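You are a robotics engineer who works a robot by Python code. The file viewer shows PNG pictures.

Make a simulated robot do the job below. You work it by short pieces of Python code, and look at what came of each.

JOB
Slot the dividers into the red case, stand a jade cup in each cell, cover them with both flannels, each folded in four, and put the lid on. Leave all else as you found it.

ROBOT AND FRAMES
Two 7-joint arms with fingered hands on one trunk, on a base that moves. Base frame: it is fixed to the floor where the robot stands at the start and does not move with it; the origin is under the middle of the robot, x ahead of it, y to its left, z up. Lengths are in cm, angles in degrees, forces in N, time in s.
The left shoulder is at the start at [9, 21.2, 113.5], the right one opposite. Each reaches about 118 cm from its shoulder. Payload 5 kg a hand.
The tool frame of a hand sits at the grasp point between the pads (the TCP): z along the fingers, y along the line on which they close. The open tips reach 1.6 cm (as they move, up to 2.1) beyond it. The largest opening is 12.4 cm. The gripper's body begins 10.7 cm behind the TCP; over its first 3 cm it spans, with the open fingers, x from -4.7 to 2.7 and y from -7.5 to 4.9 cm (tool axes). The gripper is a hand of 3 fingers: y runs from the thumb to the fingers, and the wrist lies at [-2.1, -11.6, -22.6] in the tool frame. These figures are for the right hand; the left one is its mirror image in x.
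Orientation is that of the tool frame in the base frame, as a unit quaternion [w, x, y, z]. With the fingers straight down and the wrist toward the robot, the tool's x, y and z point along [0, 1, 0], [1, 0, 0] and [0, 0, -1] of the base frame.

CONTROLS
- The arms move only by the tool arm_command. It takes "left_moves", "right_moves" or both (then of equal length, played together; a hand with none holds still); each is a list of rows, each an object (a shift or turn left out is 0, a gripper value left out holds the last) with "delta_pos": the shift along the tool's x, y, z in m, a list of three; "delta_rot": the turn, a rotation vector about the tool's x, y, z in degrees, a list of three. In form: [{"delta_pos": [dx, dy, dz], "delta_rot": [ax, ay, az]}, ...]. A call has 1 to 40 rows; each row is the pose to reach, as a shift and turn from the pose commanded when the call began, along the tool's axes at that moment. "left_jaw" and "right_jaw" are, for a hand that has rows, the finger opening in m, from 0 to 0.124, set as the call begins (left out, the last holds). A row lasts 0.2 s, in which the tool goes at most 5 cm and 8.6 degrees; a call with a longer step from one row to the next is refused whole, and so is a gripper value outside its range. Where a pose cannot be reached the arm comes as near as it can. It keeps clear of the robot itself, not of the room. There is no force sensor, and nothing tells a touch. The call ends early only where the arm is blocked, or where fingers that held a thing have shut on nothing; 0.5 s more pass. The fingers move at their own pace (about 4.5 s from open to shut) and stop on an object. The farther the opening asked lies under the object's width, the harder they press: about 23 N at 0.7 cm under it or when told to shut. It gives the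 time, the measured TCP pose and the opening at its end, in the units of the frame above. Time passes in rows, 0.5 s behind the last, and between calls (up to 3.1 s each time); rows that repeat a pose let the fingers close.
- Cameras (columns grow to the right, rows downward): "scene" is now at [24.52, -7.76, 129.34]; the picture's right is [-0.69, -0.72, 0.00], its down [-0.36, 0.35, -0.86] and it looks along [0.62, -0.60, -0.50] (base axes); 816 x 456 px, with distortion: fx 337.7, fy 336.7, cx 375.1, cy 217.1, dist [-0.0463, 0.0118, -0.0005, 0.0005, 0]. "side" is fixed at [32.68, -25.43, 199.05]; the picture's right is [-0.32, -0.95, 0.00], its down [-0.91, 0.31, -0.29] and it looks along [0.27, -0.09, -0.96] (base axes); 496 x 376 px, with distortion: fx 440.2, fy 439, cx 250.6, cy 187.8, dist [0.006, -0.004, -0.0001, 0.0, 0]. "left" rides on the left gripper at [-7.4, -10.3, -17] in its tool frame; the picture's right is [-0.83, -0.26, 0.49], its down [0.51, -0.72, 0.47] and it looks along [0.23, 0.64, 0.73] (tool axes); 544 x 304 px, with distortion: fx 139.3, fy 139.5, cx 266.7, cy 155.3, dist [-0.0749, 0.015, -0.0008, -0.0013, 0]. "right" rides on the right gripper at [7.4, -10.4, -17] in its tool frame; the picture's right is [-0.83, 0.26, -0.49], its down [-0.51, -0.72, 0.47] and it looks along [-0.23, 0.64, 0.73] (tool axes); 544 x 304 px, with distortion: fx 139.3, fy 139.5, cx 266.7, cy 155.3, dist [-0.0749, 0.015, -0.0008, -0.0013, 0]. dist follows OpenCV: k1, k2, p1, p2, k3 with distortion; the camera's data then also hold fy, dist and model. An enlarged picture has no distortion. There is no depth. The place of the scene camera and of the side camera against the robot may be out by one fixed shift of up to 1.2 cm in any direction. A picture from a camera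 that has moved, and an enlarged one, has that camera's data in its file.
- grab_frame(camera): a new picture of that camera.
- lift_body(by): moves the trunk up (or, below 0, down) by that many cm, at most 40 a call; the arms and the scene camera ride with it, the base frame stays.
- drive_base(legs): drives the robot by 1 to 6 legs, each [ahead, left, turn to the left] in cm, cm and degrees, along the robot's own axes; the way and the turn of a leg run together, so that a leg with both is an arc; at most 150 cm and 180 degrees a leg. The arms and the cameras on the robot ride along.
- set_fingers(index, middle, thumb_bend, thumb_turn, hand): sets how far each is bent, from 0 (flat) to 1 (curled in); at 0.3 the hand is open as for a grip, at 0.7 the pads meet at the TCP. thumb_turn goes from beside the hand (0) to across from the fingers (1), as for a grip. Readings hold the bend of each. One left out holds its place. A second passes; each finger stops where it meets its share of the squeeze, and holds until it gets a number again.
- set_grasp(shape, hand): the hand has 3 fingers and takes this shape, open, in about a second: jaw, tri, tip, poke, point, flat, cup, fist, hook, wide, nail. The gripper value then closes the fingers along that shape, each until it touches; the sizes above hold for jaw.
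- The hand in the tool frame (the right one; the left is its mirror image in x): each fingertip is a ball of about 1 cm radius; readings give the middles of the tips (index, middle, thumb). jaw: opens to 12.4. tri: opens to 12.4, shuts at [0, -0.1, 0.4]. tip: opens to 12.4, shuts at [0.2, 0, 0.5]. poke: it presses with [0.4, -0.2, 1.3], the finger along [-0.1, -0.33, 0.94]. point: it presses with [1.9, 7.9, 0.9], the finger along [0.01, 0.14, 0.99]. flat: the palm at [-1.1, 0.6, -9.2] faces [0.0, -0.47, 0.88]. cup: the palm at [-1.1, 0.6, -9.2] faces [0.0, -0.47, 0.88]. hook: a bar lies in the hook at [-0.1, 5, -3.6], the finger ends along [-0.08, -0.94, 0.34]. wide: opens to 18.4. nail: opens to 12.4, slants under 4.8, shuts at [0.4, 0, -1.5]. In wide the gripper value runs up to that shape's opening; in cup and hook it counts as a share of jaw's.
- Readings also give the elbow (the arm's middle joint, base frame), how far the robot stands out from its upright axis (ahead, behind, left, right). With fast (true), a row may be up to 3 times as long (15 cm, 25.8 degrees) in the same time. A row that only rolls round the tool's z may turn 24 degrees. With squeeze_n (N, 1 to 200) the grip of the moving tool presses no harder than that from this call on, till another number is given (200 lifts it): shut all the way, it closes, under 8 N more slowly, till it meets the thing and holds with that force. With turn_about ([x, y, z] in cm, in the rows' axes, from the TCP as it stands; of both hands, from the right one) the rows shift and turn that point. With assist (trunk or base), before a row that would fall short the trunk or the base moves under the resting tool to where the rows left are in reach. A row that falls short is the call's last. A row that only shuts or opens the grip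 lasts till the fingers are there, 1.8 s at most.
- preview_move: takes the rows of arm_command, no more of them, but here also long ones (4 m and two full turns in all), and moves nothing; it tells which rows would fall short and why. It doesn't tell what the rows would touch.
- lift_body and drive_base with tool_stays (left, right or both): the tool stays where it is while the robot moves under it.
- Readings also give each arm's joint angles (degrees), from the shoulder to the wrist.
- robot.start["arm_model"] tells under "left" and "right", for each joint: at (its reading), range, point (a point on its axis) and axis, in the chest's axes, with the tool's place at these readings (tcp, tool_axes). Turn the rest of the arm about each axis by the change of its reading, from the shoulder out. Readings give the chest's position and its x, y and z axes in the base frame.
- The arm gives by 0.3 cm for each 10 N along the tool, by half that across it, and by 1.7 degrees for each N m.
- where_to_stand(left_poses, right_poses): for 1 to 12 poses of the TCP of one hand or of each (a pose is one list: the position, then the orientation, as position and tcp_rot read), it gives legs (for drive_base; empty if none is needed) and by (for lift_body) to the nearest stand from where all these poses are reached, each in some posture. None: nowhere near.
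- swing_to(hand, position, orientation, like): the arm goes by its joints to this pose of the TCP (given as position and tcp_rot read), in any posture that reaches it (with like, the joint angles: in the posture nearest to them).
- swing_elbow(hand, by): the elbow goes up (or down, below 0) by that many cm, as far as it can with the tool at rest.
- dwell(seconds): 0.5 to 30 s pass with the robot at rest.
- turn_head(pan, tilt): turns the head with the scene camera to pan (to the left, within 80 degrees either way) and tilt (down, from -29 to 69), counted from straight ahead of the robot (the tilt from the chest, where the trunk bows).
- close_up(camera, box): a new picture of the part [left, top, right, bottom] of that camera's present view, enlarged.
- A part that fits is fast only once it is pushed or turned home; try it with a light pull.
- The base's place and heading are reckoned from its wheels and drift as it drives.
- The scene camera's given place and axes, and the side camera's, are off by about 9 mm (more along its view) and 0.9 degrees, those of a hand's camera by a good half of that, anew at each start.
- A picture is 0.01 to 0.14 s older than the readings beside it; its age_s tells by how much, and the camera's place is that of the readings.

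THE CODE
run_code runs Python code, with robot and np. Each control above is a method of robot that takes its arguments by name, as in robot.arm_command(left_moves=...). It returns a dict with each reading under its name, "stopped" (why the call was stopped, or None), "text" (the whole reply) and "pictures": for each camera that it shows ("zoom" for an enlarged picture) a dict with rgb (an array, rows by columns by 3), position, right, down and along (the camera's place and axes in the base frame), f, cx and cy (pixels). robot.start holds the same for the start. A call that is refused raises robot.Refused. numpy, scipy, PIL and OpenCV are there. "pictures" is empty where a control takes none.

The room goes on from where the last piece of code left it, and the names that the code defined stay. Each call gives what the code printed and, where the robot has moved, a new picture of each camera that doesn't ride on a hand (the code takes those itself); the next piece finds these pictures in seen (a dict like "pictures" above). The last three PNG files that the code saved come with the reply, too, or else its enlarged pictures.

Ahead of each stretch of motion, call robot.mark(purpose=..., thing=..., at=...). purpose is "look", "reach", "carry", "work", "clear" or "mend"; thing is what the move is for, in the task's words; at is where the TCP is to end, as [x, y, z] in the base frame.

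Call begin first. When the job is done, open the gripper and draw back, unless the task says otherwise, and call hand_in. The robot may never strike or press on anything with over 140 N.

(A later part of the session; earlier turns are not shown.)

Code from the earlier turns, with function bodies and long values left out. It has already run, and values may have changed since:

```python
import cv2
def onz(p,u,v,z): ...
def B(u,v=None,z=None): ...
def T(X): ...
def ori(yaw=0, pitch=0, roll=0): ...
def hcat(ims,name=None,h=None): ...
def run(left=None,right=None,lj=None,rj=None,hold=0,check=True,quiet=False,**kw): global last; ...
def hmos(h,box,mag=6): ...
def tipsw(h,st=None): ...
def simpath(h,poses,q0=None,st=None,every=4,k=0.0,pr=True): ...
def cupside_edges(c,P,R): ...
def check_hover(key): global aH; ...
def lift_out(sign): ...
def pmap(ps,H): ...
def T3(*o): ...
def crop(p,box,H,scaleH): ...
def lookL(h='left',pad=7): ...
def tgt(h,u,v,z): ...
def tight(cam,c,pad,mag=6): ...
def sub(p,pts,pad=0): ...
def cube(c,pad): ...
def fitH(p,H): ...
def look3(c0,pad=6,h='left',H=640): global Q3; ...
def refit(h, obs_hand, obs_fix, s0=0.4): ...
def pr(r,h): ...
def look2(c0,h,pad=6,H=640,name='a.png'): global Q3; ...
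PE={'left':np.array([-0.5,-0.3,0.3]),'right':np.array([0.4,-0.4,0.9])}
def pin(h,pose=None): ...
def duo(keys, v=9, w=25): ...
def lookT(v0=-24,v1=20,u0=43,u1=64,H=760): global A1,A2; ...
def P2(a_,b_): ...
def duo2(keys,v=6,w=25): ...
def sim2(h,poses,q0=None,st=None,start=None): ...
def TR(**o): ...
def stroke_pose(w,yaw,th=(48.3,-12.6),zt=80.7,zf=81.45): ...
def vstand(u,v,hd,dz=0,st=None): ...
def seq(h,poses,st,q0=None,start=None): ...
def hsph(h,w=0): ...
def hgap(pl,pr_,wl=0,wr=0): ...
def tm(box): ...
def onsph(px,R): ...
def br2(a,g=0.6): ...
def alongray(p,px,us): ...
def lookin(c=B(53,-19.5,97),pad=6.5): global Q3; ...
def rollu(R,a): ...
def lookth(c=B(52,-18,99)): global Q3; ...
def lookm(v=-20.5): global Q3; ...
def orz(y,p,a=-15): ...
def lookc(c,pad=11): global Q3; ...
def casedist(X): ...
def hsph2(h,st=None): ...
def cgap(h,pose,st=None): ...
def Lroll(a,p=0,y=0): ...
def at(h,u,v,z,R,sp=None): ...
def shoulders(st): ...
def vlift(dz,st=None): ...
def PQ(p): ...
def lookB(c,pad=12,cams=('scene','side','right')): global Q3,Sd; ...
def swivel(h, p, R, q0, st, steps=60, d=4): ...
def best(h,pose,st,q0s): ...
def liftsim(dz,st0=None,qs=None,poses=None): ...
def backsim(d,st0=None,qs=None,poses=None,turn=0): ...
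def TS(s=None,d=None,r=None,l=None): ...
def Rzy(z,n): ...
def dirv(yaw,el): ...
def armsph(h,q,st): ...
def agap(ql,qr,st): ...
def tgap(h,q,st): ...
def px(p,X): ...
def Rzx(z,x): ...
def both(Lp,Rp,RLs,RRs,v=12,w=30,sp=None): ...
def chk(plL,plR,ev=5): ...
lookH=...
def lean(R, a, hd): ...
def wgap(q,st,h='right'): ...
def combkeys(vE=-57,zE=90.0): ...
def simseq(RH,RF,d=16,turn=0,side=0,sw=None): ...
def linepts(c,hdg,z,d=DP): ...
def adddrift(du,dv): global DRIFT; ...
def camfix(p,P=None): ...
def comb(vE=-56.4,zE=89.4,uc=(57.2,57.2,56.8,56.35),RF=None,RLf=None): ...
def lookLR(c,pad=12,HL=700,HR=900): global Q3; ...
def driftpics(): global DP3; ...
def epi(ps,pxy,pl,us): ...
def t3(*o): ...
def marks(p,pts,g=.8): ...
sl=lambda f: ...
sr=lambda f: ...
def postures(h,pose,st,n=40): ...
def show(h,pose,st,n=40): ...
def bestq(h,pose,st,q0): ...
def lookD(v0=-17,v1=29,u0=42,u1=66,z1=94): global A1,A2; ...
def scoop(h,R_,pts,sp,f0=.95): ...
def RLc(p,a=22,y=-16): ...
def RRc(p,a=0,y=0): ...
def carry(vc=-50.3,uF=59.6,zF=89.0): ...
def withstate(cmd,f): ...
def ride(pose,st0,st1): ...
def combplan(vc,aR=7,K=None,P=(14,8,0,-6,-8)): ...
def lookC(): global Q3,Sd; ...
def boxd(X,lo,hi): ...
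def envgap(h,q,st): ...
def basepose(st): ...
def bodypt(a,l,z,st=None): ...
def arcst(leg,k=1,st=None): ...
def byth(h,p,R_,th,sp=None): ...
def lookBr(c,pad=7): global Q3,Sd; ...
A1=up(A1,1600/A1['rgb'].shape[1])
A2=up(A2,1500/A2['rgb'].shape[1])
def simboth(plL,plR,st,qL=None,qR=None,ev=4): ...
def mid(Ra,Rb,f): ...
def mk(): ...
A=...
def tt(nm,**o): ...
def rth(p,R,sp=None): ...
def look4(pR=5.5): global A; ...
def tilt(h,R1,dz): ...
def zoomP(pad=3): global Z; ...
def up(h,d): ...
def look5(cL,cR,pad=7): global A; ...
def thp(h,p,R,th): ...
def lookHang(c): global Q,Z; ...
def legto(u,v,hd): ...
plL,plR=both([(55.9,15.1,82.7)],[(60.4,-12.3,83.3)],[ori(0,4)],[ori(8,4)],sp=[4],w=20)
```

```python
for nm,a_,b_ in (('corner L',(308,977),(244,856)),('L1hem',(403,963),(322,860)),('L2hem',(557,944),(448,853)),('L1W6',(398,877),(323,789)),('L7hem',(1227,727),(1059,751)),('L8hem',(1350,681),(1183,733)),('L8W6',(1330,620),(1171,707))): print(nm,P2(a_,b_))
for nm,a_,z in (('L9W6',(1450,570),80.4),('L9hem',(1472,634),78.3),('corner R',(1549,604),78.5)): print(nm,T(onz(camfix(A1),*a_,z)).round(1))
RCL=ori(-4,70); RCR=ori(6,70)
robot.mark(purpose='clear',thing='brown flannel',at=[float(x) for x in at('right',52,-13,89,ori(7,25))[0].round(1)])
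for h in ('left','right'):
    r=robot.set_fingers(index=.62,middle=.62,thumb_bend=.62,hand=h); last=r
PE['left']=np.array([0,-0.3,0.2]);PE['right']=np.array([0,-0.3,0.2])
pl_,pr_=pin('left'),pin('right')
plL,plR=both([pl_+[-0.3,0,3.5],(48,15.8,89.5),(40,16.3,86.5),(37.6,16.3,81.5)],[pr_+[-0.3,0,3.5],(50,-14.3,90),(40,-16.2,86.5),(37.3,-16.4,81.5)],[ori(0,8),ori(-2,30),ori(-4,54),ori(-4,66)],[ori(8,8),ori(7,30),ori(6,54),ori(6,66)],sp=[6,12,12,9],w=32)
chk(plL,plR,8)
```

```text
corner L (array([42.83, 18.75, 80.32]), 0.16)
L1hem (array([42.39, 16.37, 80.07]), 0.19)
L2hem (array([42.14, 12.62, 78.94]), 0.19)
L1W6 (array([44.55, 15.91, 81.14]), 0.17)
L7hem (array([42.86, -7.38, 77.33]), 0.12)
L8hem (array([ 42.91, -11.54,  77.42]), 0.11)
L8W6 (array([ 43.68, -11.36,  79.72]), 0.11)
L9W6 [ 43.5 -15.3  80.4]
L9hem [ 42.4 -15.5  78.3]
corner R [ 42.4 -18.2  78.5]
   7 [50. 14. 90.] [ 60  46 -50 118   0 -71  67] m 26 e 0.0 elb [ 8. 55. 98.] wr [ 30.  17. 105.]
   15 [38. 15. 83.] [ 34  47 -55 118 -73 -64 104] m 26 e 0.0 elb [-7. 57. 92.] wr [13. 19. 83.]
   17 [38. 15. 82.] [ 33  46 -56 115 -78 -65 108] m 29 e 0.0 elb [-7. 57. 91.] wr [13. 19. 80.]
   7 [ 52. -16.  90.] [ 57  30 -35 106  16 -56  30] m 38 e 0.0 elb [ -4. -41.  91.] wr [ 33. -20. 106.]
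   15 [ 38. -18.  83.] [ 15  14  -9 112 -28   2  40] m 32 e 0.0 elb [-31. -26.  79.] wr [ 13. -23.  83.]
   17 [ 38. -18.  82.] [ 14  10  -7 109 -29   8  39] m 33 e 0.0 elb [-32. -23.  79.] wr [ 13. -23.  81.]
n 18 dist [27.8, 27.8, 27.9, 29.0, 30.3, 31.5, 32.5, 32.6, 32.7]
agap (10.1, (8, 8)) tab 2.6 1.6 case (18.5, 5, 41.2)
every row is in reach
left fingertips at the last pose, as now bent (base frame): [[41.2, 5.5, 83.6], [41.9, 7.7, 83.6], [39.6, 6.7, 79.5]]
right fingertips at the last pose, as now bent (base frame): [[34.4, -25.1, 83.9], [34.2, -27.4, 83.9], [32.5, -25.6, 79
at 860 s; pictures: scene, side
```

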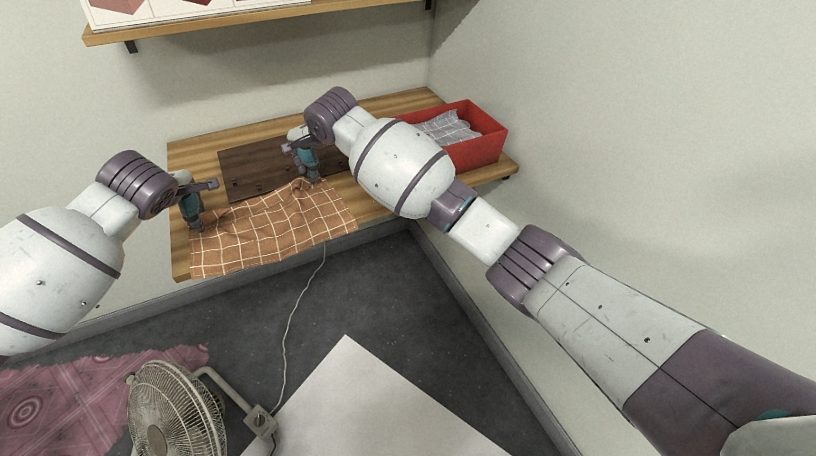

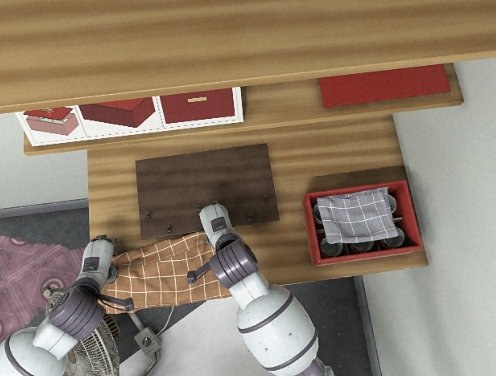

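```python
plL,plR=both([pl_+[-0.3,0,3.8],(48,15.8,90),(40,16.3,87),(37.8,16.5,83),(38.6,16.6,80.2)],[pr_+[-0.3,0,3.8],(50,-14.3,90.3),(40,-15.6,87),(37.3,-15.8,82.5),(38.3,-15.9,79)],[ori(0,8),ori(-2,30),ori(-4,52),ori(-4,64),RCL],[ori(8,8),ori(7,30),ori(6,52),ori(6,64),RCR],sp=[6,12,12,9,7],w=32)
robot.mark(purpose='reach',thing='brown flannel: bare corners at the table edge',at=[float(x) for x in plR[-1][0].round(1)])
run(left=plL,right=plR,lj=4.0,rj=4.0)
print(T(tipsw('left')).round(1),T(tipsw('right')).round(1))
cL=B(43,16.6,79.5); cR=B(43,-16,79)
def lookE(pad=5.5):
    global A
    for _ in range(3): robot.grab_frame(camera='side')
    A=dict(sL=fitH(tight('scene',cL,pad),640),sR=fitH(tight('scene',cR,pad),640),lL=fitH(tight('left',cL,pad-1),640),rR=fitH(tight('right',cR,pad-1),640),dL=fitH(tight('side',cL,pad),640),dR=fitH(tight('side',cR,pad),640))
    for s,k in (('L','lL'),('R','rR')): hcat([br2(A['s'+s]['rgb'],.8)[:,:660],br2(A['d'+s]['rgb'],.8)[:,:660],br2(A[k]['rgb'],.8)[:,:680]],s+'.png')
    print({k:v['rgb'].shape[1] for k,v in A.items()})
lookE()
```

```text
t 864.8 None
left T [38.79 15.11 80.43] err [ 0.07 -0.07 -0.08] 0.0 open 3.8 q [ 35  45 -58 110 -84 -67 114] elb [-6. 56. 91.]
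  tips [[-0.84, 2.88, 0.46], [1.43, 3.02, 0.54], [0.04, -3.03, 0.47]] [0.57, 0.57, 0.58, 1.0]
right T [ 38.57 -17.82  79.57] err [ 0.04 -0.01 -0.08] 0.1 open 3.87 q [ 15   6  -4 103 -27  18  33] elb [-30. -20.  78.]
  tips [[0.85, 2.87, 0.46], [-1.52, 3.04, 0.48], [-0.05, -3.13, 0.47]] [0.57, 0.57, 0.57, 1.0]
[[39.9 15.6 83. ]
 [40.2 17.9 83.1]
 [38.  16.6 77.5]] [[ 39.6 -14.9  81.8]
 [ 39.9 -17.3  82. ]
 [ 37.6 -16.   76.2]]
{'sL': 946, 'sR': 805, 'lL': 671, 'rR': 541, 'dL': 635, 'dR': 627}
at 865 s; pictures: scene, side, L.png, R.png
```

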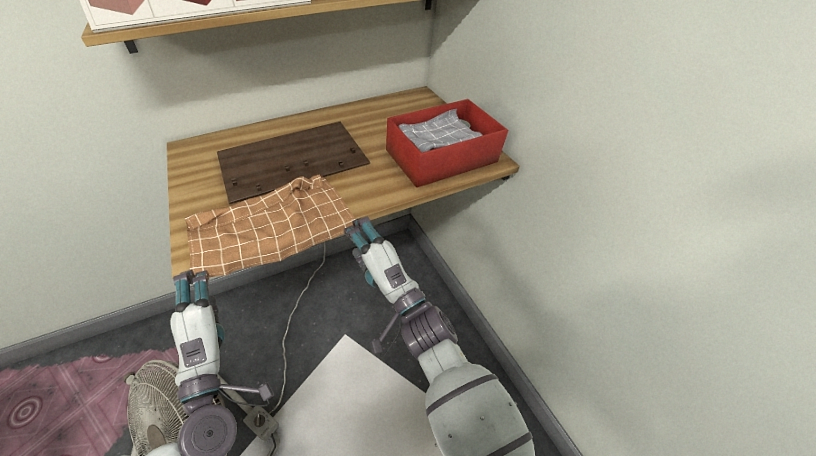

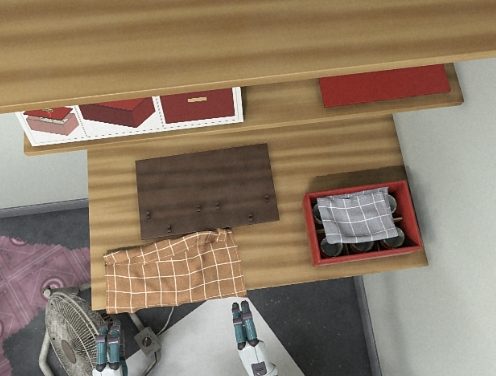

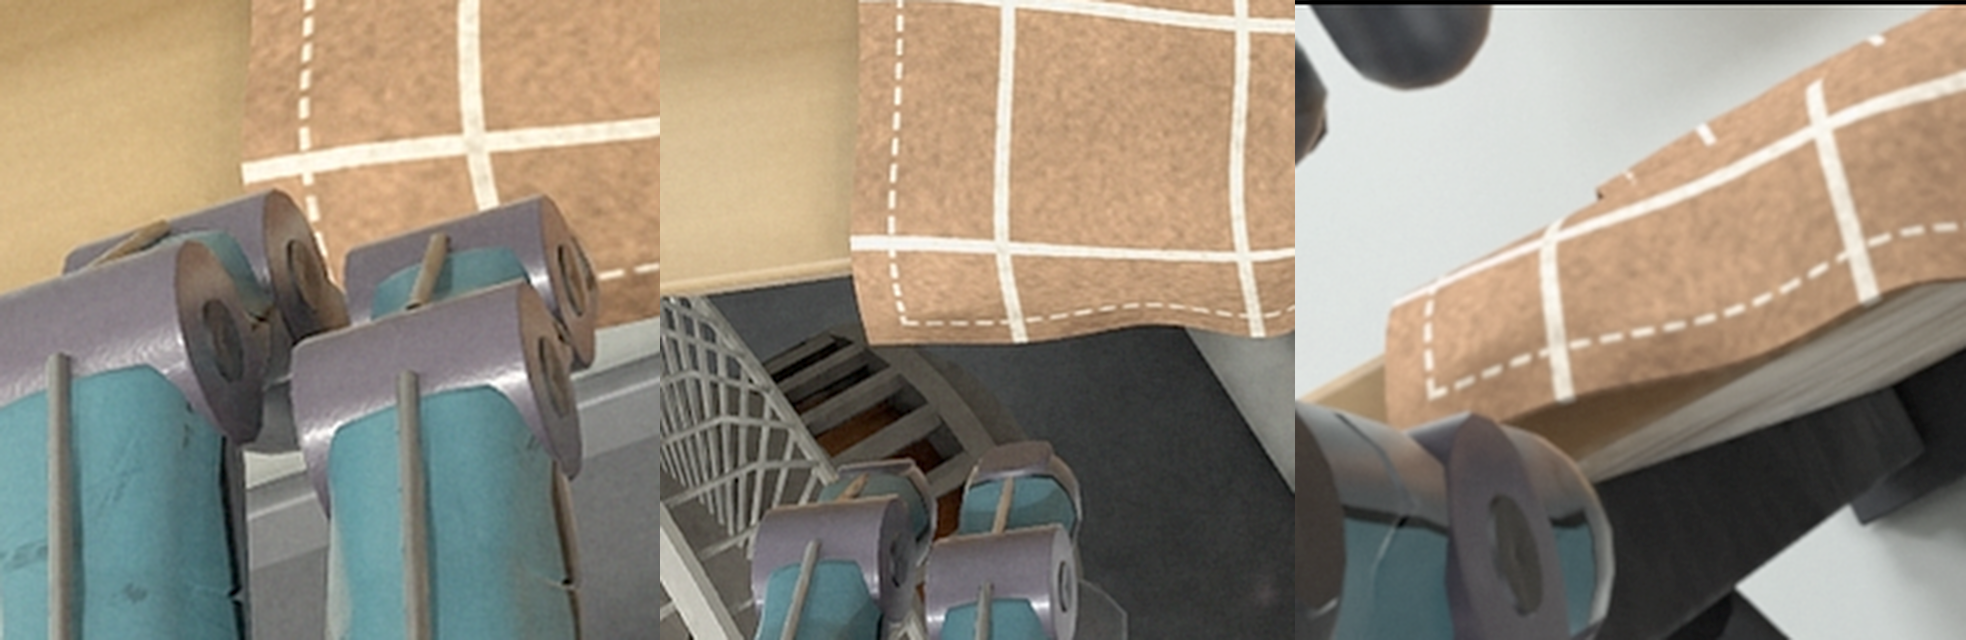

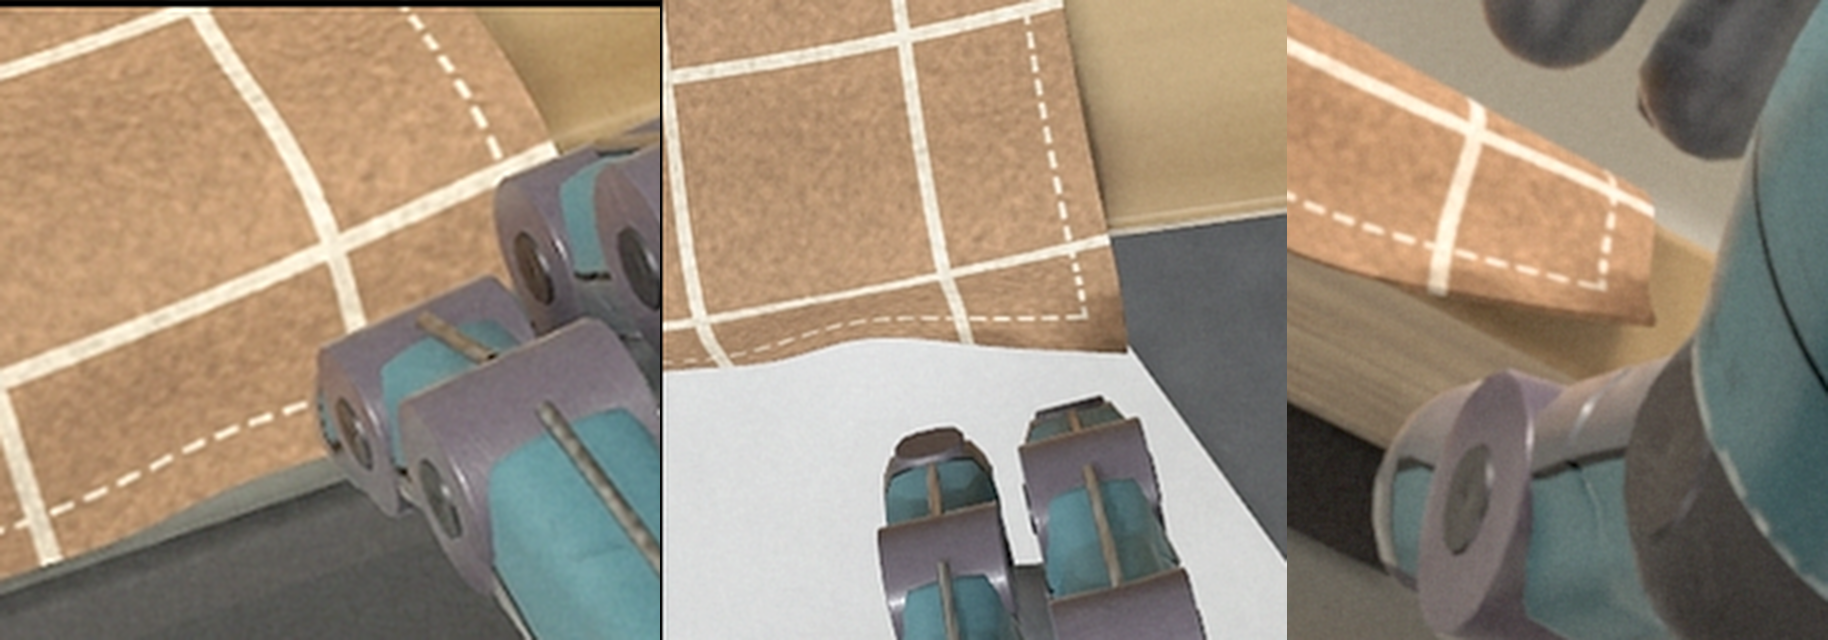

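```python
tt('L1 hem',dL=(361,342),lL=(271,400)); tt('dash c',dL=(245,323),lL=(136,395)); tt('L1W6',sL=(475,141),dL=(342,247),lL=(255,236)); tt('L2 hem',dL=(598,337),lL=(575,299)); tt('W6 edge',sL=(243,173),dL=(191,243),lL=(97,305))
tt('L9 hem',dR=(307,343),rR=(150,293)); tt('corner',dR=(467,351),rR=(367,324)); tt('L9W6',sR=(333,248),dR=(284,275),rR=(189,133)); tt('L8 hem',sR=(52,562),dR=(68,367)); tt('W6 edge',sR=(555,147),dR=(449,240),rR=(366,212))
print('edge',T(onz(camfix(A['dL']),100,283,80.4)).round(1),T(onz(camfix(A['dR']),560,220,80.4)).round(1))
for k,h in (('dL','left'),('dR','right')): print(k,[px(A[k],X).tolist() for X in tipsw(h)])
```

```text
L1 hem all (array([42.4, 17.1, 78.3]), [0.79, 0.79])
dash c all (array([42.9, 18.7, 79.1]), [0.76, 0.76])
L1W6 all (array([44.2, 16.6, 80.5]), [0.52, 0.64, 1.0]) ('sLdL', (44.0, 15.9, 81.2)) ('sLlL', (44.5, 16.9, 80.6)) ('dLlL', (43.9, 16.8, 80.3))
L2 hem all (array([42.1, 13.3, 77.8]), [0.86, 0.86])
W6 edge all (array([44.5, 19. , 80.8]), [0.57, 0.61, 1.0]) ('sLdL', (44.4, 18.3, 81.5)) ('sLlL', (44.9, 19.4, 80.8)) ('dLlL', (44.2, 19.2, 80.5))
L9 hem all (array([ 42.8, -15. ,  78.3]), [0.76, 0.76])
corner all (array([ 42.4, -17.7,  79.2]), [0.75, 0.75])
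L9W6 all (array([ 43.7, -14.9,  80.4]), [0.38, 0.62, 0.95]) ('sRdR', (43.8, -15.5, 80.0)) ('sRrR', (43.4, -14.6, 80.5)) ('dRrR', (43.8, -14.8, 80.5))
L8 hem all (array([ 42.9, -11.6,  77.4]), [0.14, 0.14])
W6 edge all (array([ 43.9, -17.7,  80.7]), [0.4, 0.6, 0.94]) ('sRdR', (44.0, -18.2, 80.2)) ('sRrR', (43.7, -17.4, 80.8)) ('dRrR', (44.1, -17.6, 80.8))
edge [44.  20.  80.4] [ 44.  -20.2  80.4]
dL [[329.0, 503.0], [187.0, 504.0], [369.0, 623.0]]
dR [[273.0, 536.0], [415.0, 496.0], [361.0, 651.0]]
at 865 s; pictures: none, as the robot has not moved
```

```python
for k in ('lL','rR'): A[k]['drift']=np.zeros(3)
tt('L1 hem',dL=(361,342),lL=(271,400)); tt('dash c',dL=(245,323),lL=(136,395)); tt('L1W6',sL=(475,141),dL=(342,247),lL=(255,236)); tt('L2 hem',dL=(598,337),lL=(575,299))
tt('L9 hem',dR=(307,343),rR=(150,293)); tt('corner',dR=(467,351),rR=(367,324)); tt('L9W6',sR=(333,248),dR=(284,275),rR=(189,133))
```

```text
L1 hem all (array([42.5, 16.4, 78.5]), [0.12, 0.12])
dash c all (array([43.1, 18. , 79.3]), [0.1, 0.1])
L1W6 all (array([44.2, 16.1, 80.7]), [0.24, 0.24, 0.13]) ('sLdL', (44.0, 15.9, 81.2)) ('sLlL', (44.5, 16.2, 80.7)) ('dLlL', (44.0, 16.0, 80.5))
L2 hem all (array([42.1, 12.5, 77.9]), [0.16, 0.16])
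L9 hem all (array([ 42.7, -15.7,  78.3]), [0.03, 0.03])
corner all (array([ 42.2, -18.4,  79.1]), [0.03, 0.03])
L9W6 all (array([ 43.6, -15.4,  80.4]), [0.2, 0.16, 0.11]) ('sRdR', (43.8, -15.5, 80.0)) ('sRrR', (43.4, -15.3, 80.5)) ('dRrR', (43.7, -15.5, 80.5))
at 865 s; pictures: none, as the robot has not moved
```

```python
hmos0=hmos
def hmos(h,box,mag=6):
    p=hmos0(h,box,mag); p['drift']=np.zeros(3); return p
def over(h,cams=('scene','side'),pad=4.5):
    tw=tipsw(h); c=tw.mean(0)+B(0.5,0,0); ims=[]; ps=[]
    for cm in cams:
        p=fitH(tight(cm,c,pad),800); im=br2(p['rgb'],.8).copy(); q=camfix(p)
        for X in tw:
            xy=px(p,X); rad=p['f']*1.0/((X-q['position'])@q['along']); cv2.circle(im,(int(xy[0]),int(xy[1])),int(rad),(255,0,0),2)
        ims.append(im[:,:1100]); ps.append(p); print(h,cm,'px/cm',round(rad))
    hcat(ims,h+'.png'); return ps
OL=over('left'); OR=over('right')
```

```text
left scene px/cm 125
left side px/cm 88
right scene px/cm 133
right side px/cm 88
at 865 s; pictures: left.png, right.png
```

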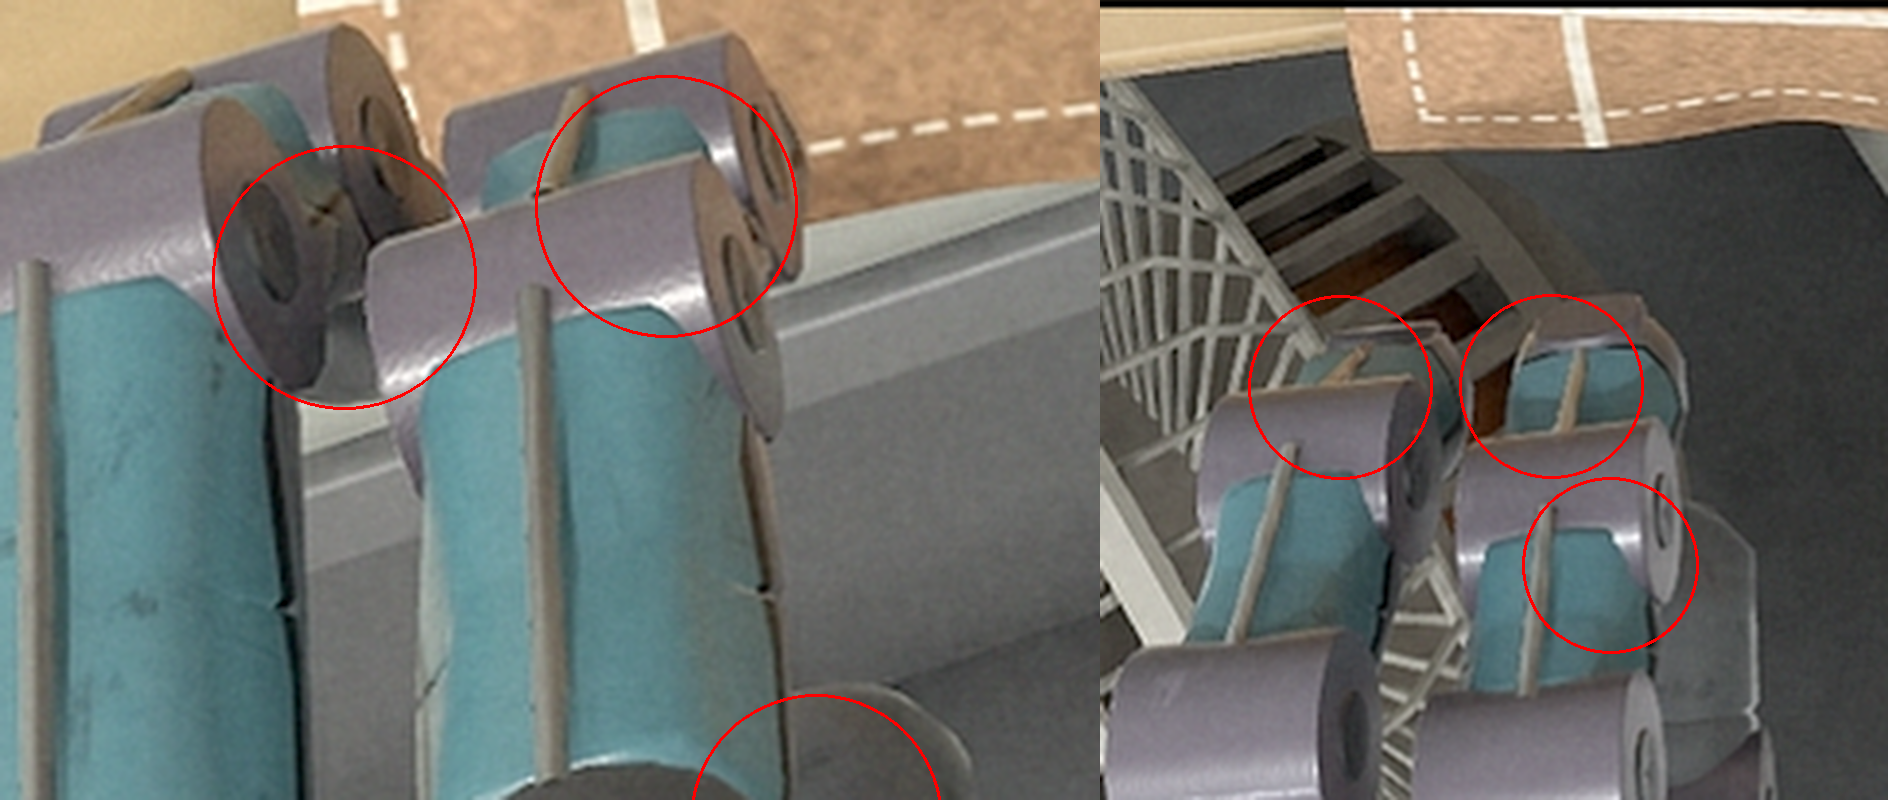

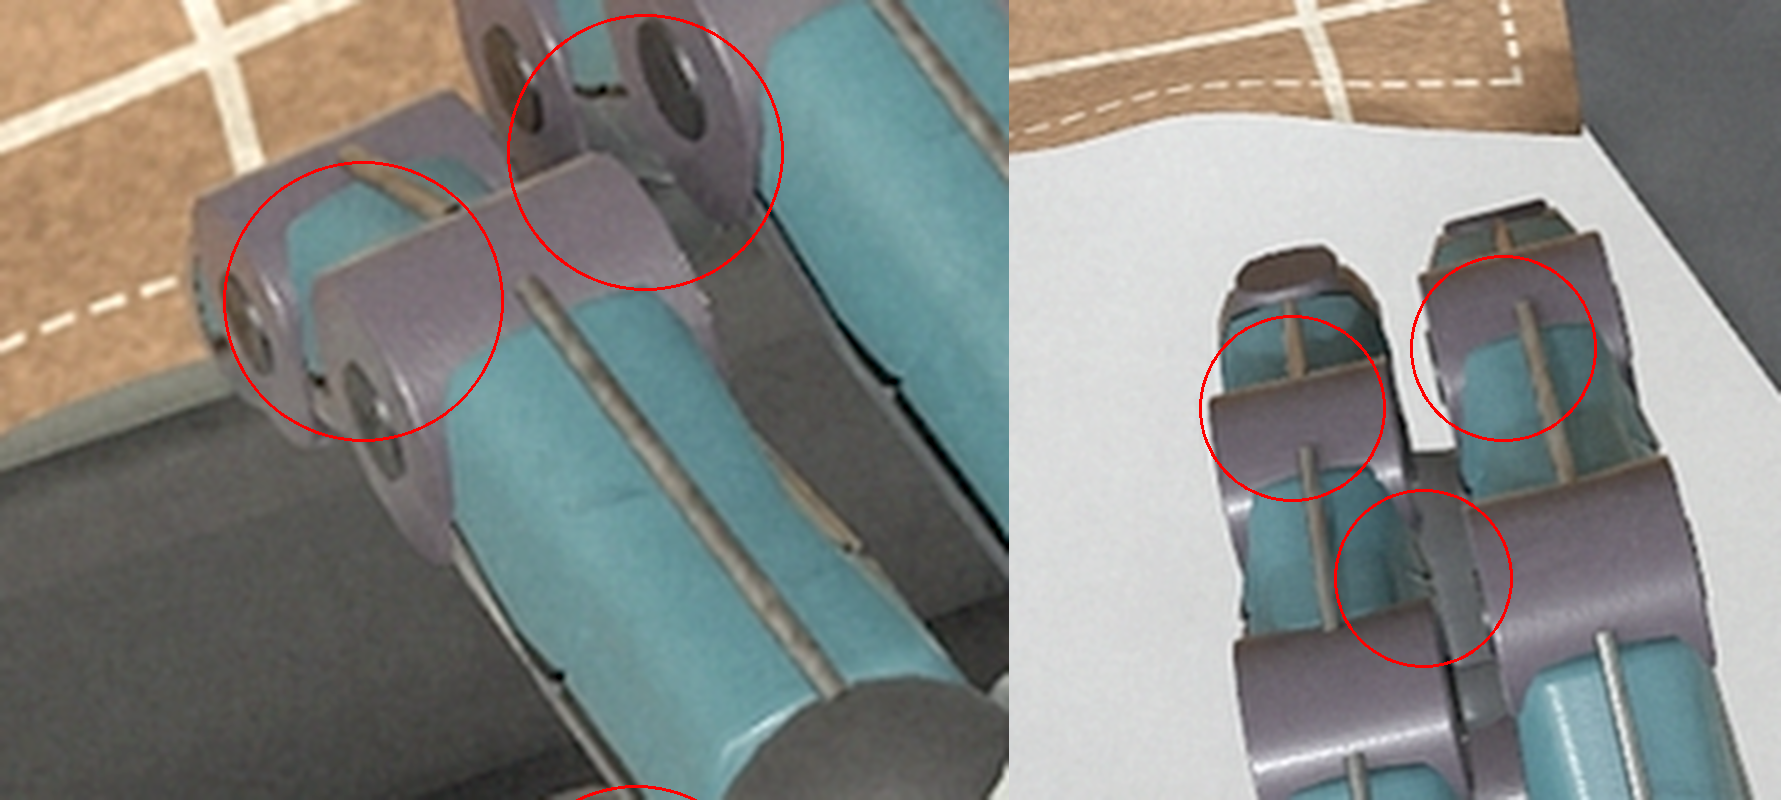

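```python
RCL=ori(-4,76); RCR=ori(5,76); thS=np.array([0,-3.4,0.42])
def pp_(h,e,v,dz,R): return [np.array(p)-T(R@(thS-PE[h])) for p in ((e-3.5,v,76.5+dz),(e-0.4,v,76.55+dz),(e-0.75,v,77.25+dz),(e-1.35,v,77.95+dz),(e-1.65,v,78.7+dz))]
plL,plR=both(pp_('left',44.15,17.1,0.1,RCL),pp_('right',43.45,-16.3,0,RCR),[RCL]*5,[RCR]*5,sp=[4,4,2,2,2],w=20)
print(len(plL)); simpath('left',plL,every=9); simpath('right',plR,every=9)
run(left=plL,right=plR,lj=4.6,rj=4.6)
print(T(tipsw('left')).round(1),T(tipsw('right')).round(1)); lookE(5)
```

```text
17
   8 [44. 16. 80.] [ 39  42 -58 100 -90 -67 122] m 44 e 0.0 elb [-4. 54. 90.] wr [20. 19. 74.]
   16 [43. 16. 82.] [ 38  44 -57 104 -89 -67 119] m 40 e 0.0 elb [-4. 55. 91.] wr [19. 19. 76.]
   8 [ 44. -18.  80.] [ 22   1  -1  94 -26  26  30] m 24 e 0.0 elb [-24. -17.  78.] wr [ 19. -22.  74.]
   16 [ 43. -18.  82.] [ 20   2  -2  98 -27  23  31] m 25 e 0.0 elb [-26. -17.  78.] wr [ 18. -22.  77.]
t 868.6 None
left T [43.22 15.63 82.09] err [ 0.1  -0.02 -0.07] 0.2 open 4.39 q [ 38  44 -57 104 -89 -67 120] elb [-4. 55. 91.]
  tips [[-0.76, 3.16, 0.5], [1.55, 3.27, 0.41], [0.04, -3.25, 0.35]] [0.55, 0.55, 0.56, 1.0]
right T [ 42.6  -18.18  82.32] err [ 0.08 -0.02 -0.08] 0.0 open 4.49 q [ 20   1  -1  98 -28  23  32] elb [-26. -17.  78.]
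  tips [[0.79, 3.16, 0.48], [-1.45, 3.26, 0.47], [-0.02, -3.45, 0.41]] [0.55, 0.55, 0.57, 1.0]
[[44.2 16.2 85.1]
 [44.3 18.5 85.2]
 [42.6 17.1 78.9]] [[ 43.4 -15.4  85. ]
 [ 43.7 -17.6  85.1]
 [ 41.9 -16.3  78.6]]
{'sL': 943, 'sR': 811, 'lL': 604, 'rR': 524, 'dL': 637, 'dR': 625}
at 869 s; pictures: scene, side, L.png, R.png
```

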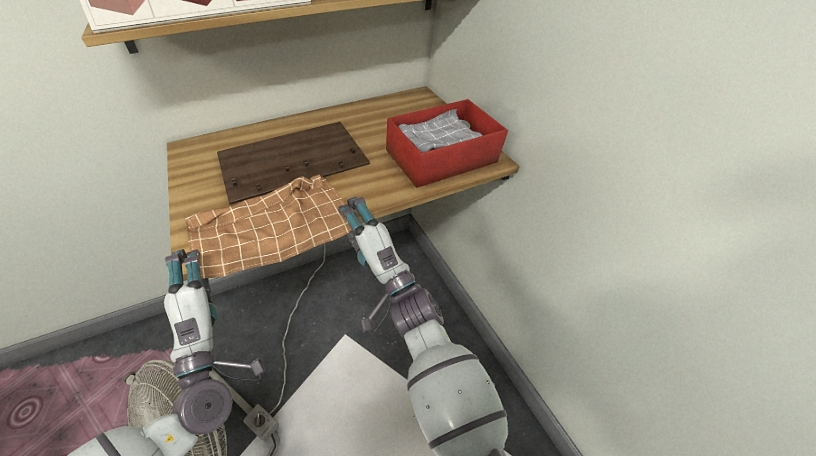

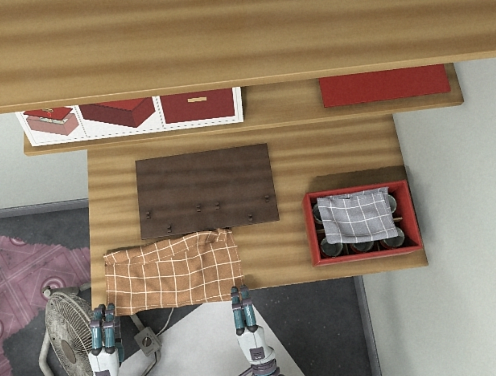

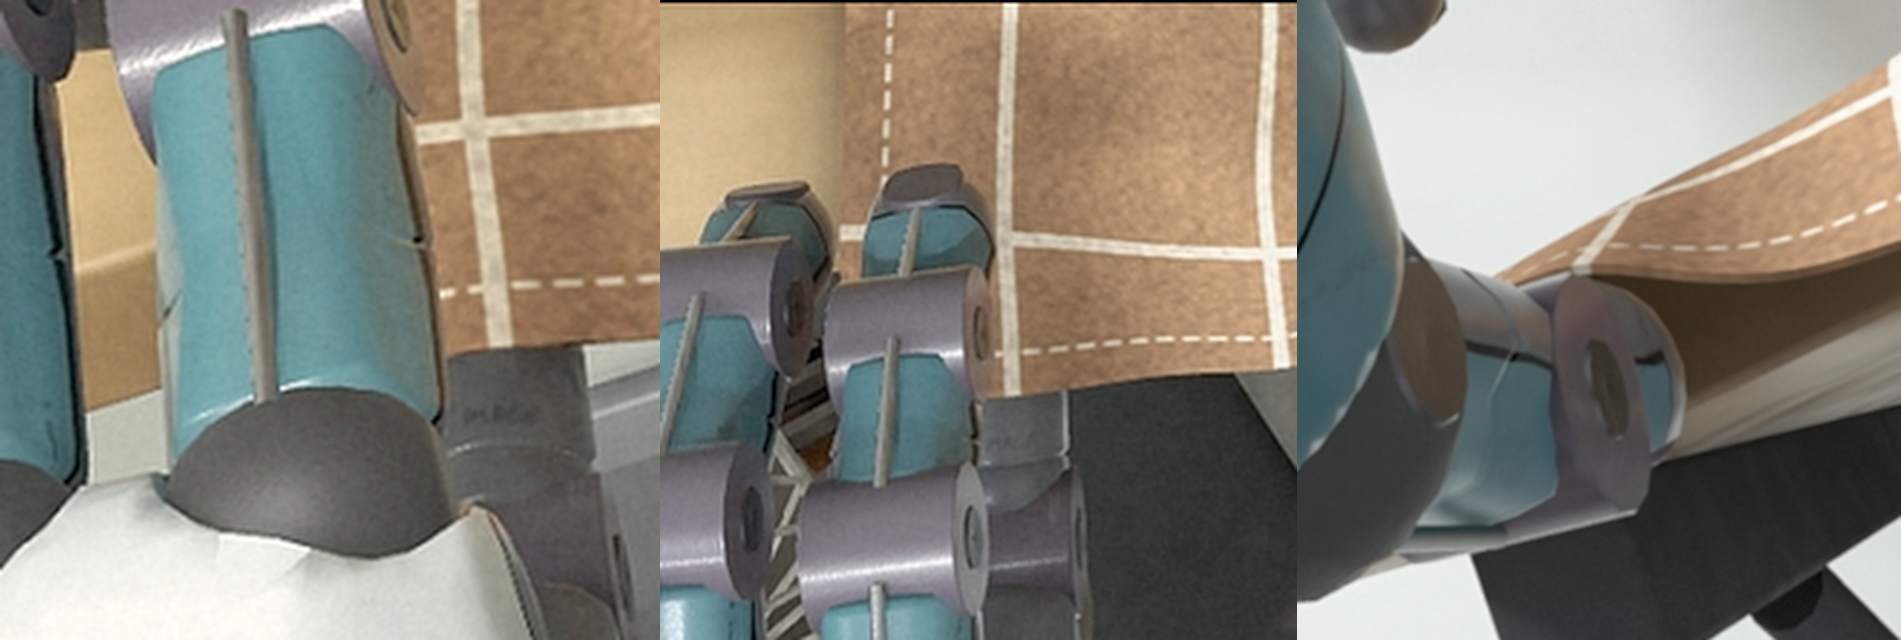

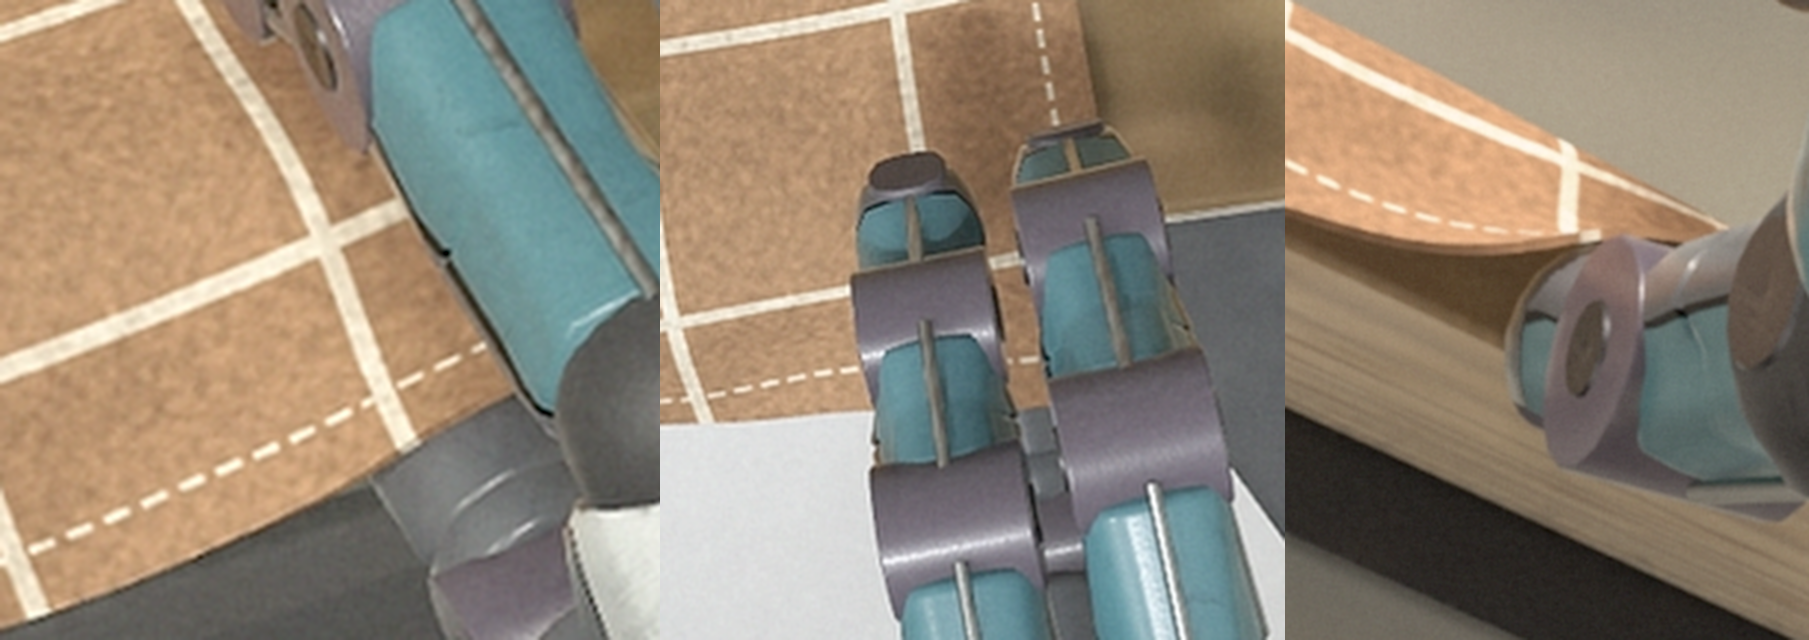

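```python
for h in ('right','left'):
    r=robot.set_fingers(index=.76,middle=.74,thumb_bend=.73,hand=h); last=r; pr(r,h)
    t_=np.array(last[h+'_fingertips']); print(h,np.linalg.norm(t_[:2]-t_[2],axis=1),pin(h))
cL=B(43,16.8,81.5); cR=B(43,-16,81.5); lookE(4.5)
```

```text
870.0 [ 42.61 -18.18  82.33] 0.47 [0.72, 0.74, 0.7, 1.0] [[0.98, 0.66, 0.04], [-1.55, 0.13, -0.31], [0.18, -1.13, 0.38]]
right [1.99 2.25] [ 42.33 -16.25  81.76]
871.4 [43.23 15.63 82.08] 0.36 [0.72, 0.74, 0.7, 1.0] [[-0.86, 0.62, -0.05], [1.48, -0.01, -0.41], [-0.15, -1.15, 0.4]]
left [1.96 2.15] [43.04 17.06 81.86]
{'sL': 962, 'sR': 793, 'lL': 638, 'rR': 541, 'dL': 637, 'dR': 624}
at 872 s; pictures: scene, side, L.png, R.png
```

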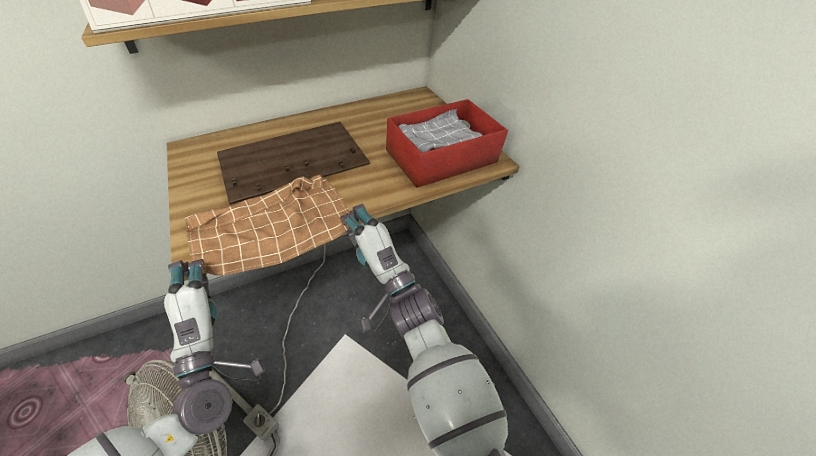

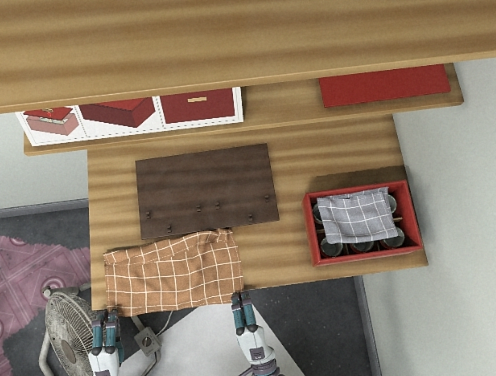

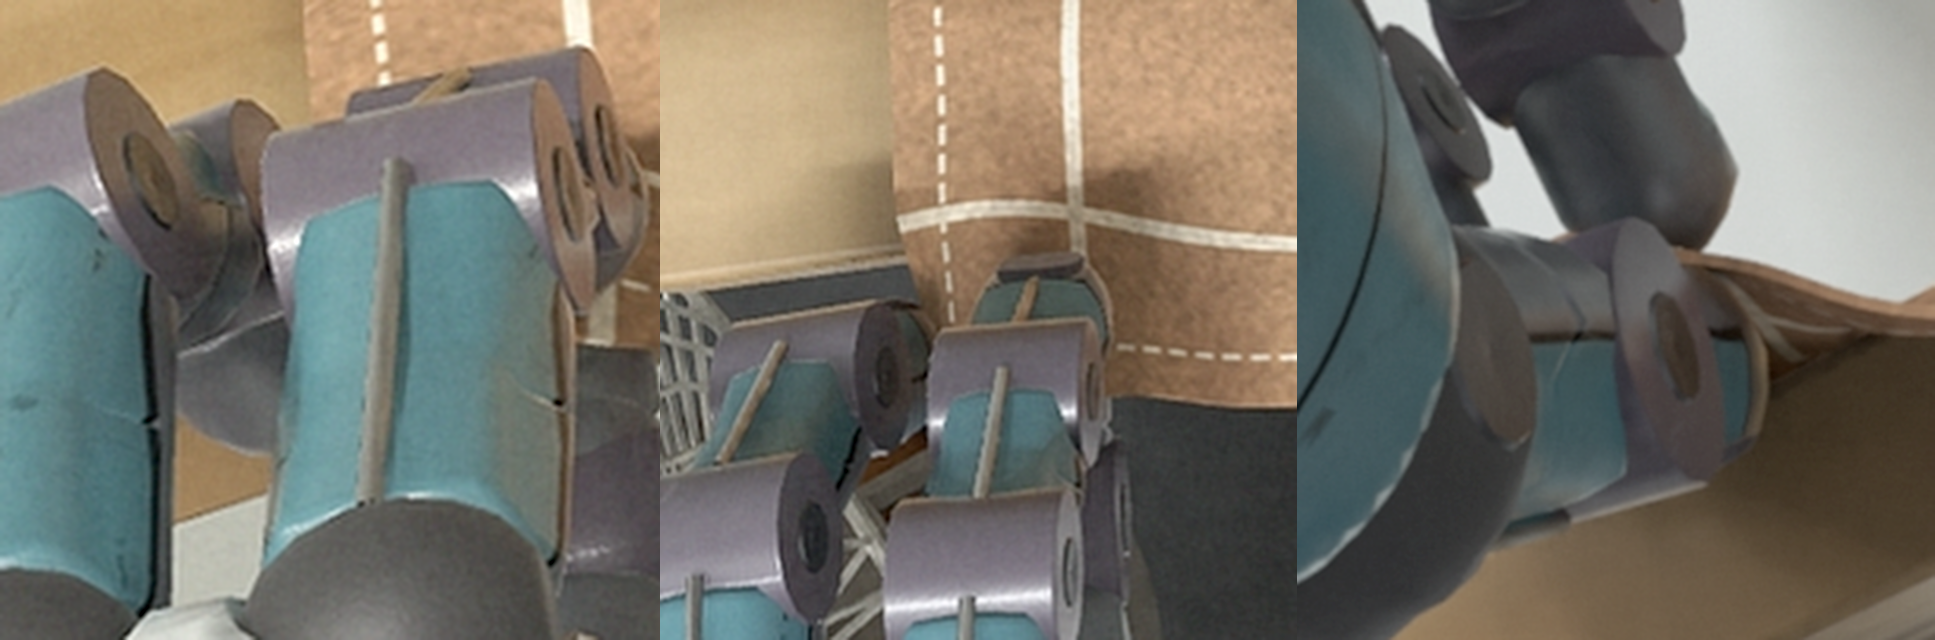

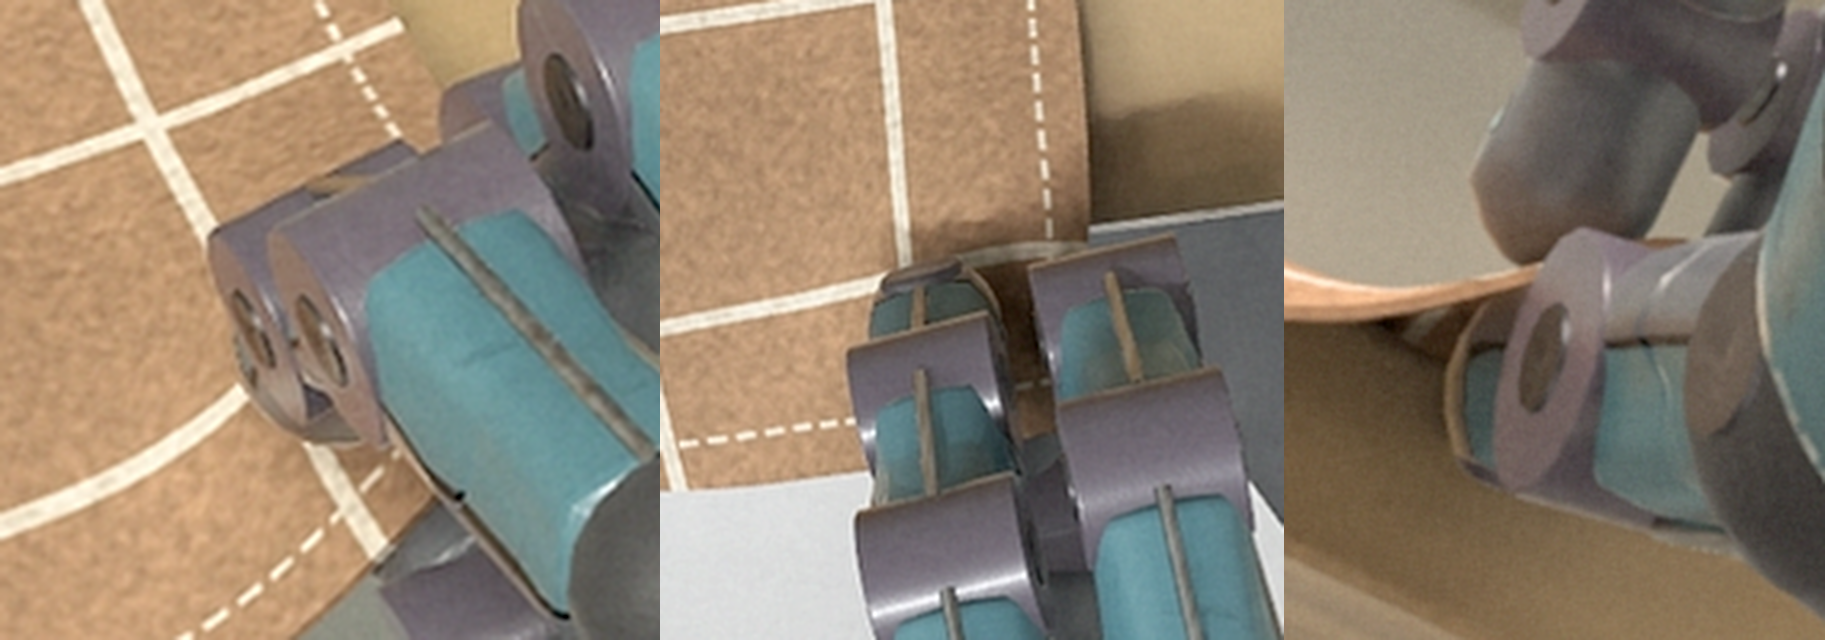

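```python
Lp=[(43.6,17.1,87),(44,18,96),(43.5,21.5,104),(41.5,25.2,108.6)]
Rp=[(43.0,-16.2,87),(43.5,-15.2,96),(43.1,-11.7,104),(41.2,-8.0,108.2)]
plL,plR=both(Lp,Rp,[ori(-4,62),ori(-5,42),ori(-6,26),ori(-7,18)],[ori(5,62),ori(5,42),ori(5,26),ori(5,18)],sp=[7,10,10,9],w=28)
chk(plL,plR,6)
robot.mark(purpose='work',thing='brown flannel: let it hang straight',at=[float(x) for x in plR[-1][0].round(1)])
run(left=plL,right=plR,hold=2)
lookH(B(42,8,95),21)
```

```text
5 [44. 16. 88.] [ 40  49 -52 120 -59 -60  97] m 24 e 0.0 elb [-3. 58. 94.] wr [19. 20. 89.]
   11 [ 44.  18. 100.] [ 57  57 -46 133  -3 -70  70] m 11 e 0.0 elb [  4.  62. 103.] wr [ 22.  22. 111.]
   17 [ 42.  23. 108.] [ 71  65 -39 134  35 -78  58] m 10 e 0.0 elb [  5.  65. 112.] wr [ 24.  27. 126.]
   19 [ 42.  24. 109.] [ 71  66 -39 134  38 -78  57] m 10 e 0.0 elb [  5.  66. 113.] wr [ 24.  28. 127.]
   5 [ 43. -18.  88.] [ 25  20 -16 113 -24 -13  42] m 31 e 0.0 elb [-24. -32.  81.] wr [ 18. -22.  90.]
   11 [ 44. -16. 100.] [ 50  35 -30 125   8 -60  37] m 19 e 0.0 elb [ -9. -45.  91.] wr [ 22. -20. 111.]
   17 [ 42. -11. 108.] [ 69  28 -34 125  23 -91  36] m 19 e 0.0 elb [  4. -41.  97.] wr [ 24. -14. 126.]
   19 [ 42. -10. 109.] [ 70  27 -34 125  24 -93  36] m 19 e 0.0 elb [  5. -40.  97.] wr [ 24. -14. 127.]
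n 20 dist [33.3, 33.3, 33.3, 33.3, 33.2, 33.2, 33.2, 33.2, 33.2, 33.2]
agap (16.9, (8, 8)) tab 0.9 0.3 case (18.1, 5, 41.3)
every row is in reach
left fingertips at the last pose, as now bent (base frame): [[46.2, 13.5, 109.1], [46.5, 15.9, 109.2], [45.1, 14.6, 108.1]]
right fingertips at the last pose, as now bent (base frame): [[39.3, -17.5, 108.9], [38.6, -19.9, 109.0], [37.8, -
t 876.6 None
left T [ 42.03  23.73 108.78] err [ 0.1  -0.02 -0.07] 0.3 open 0.33 q [ 72  66 -39 134  38 -79  58] elb [  5.  65. 113.]
  tips [[-0.92, 0.32, -0.07], [1.48, -0.01, -0.41], [-0.3, -1.17, 0.38]] [0.73, 0.74, 0.7, 1.0]
right T [ 41.85  -9.96 108.74] err [ 0.12 -0.08 -0.04] 0.3 open 0.43 q [ 69  26 -33 125  23 -94  35] elb [  5. -40.  96.]
  tips [[0.94, 0.36, -0.05], [-1.53, -0.01, -0.43], [0.16, -1.31, 0.4]] [0.73, 0.74, 0.7, 1.0]
at 878 s; pictures: scene, side, a.png, b.png
```

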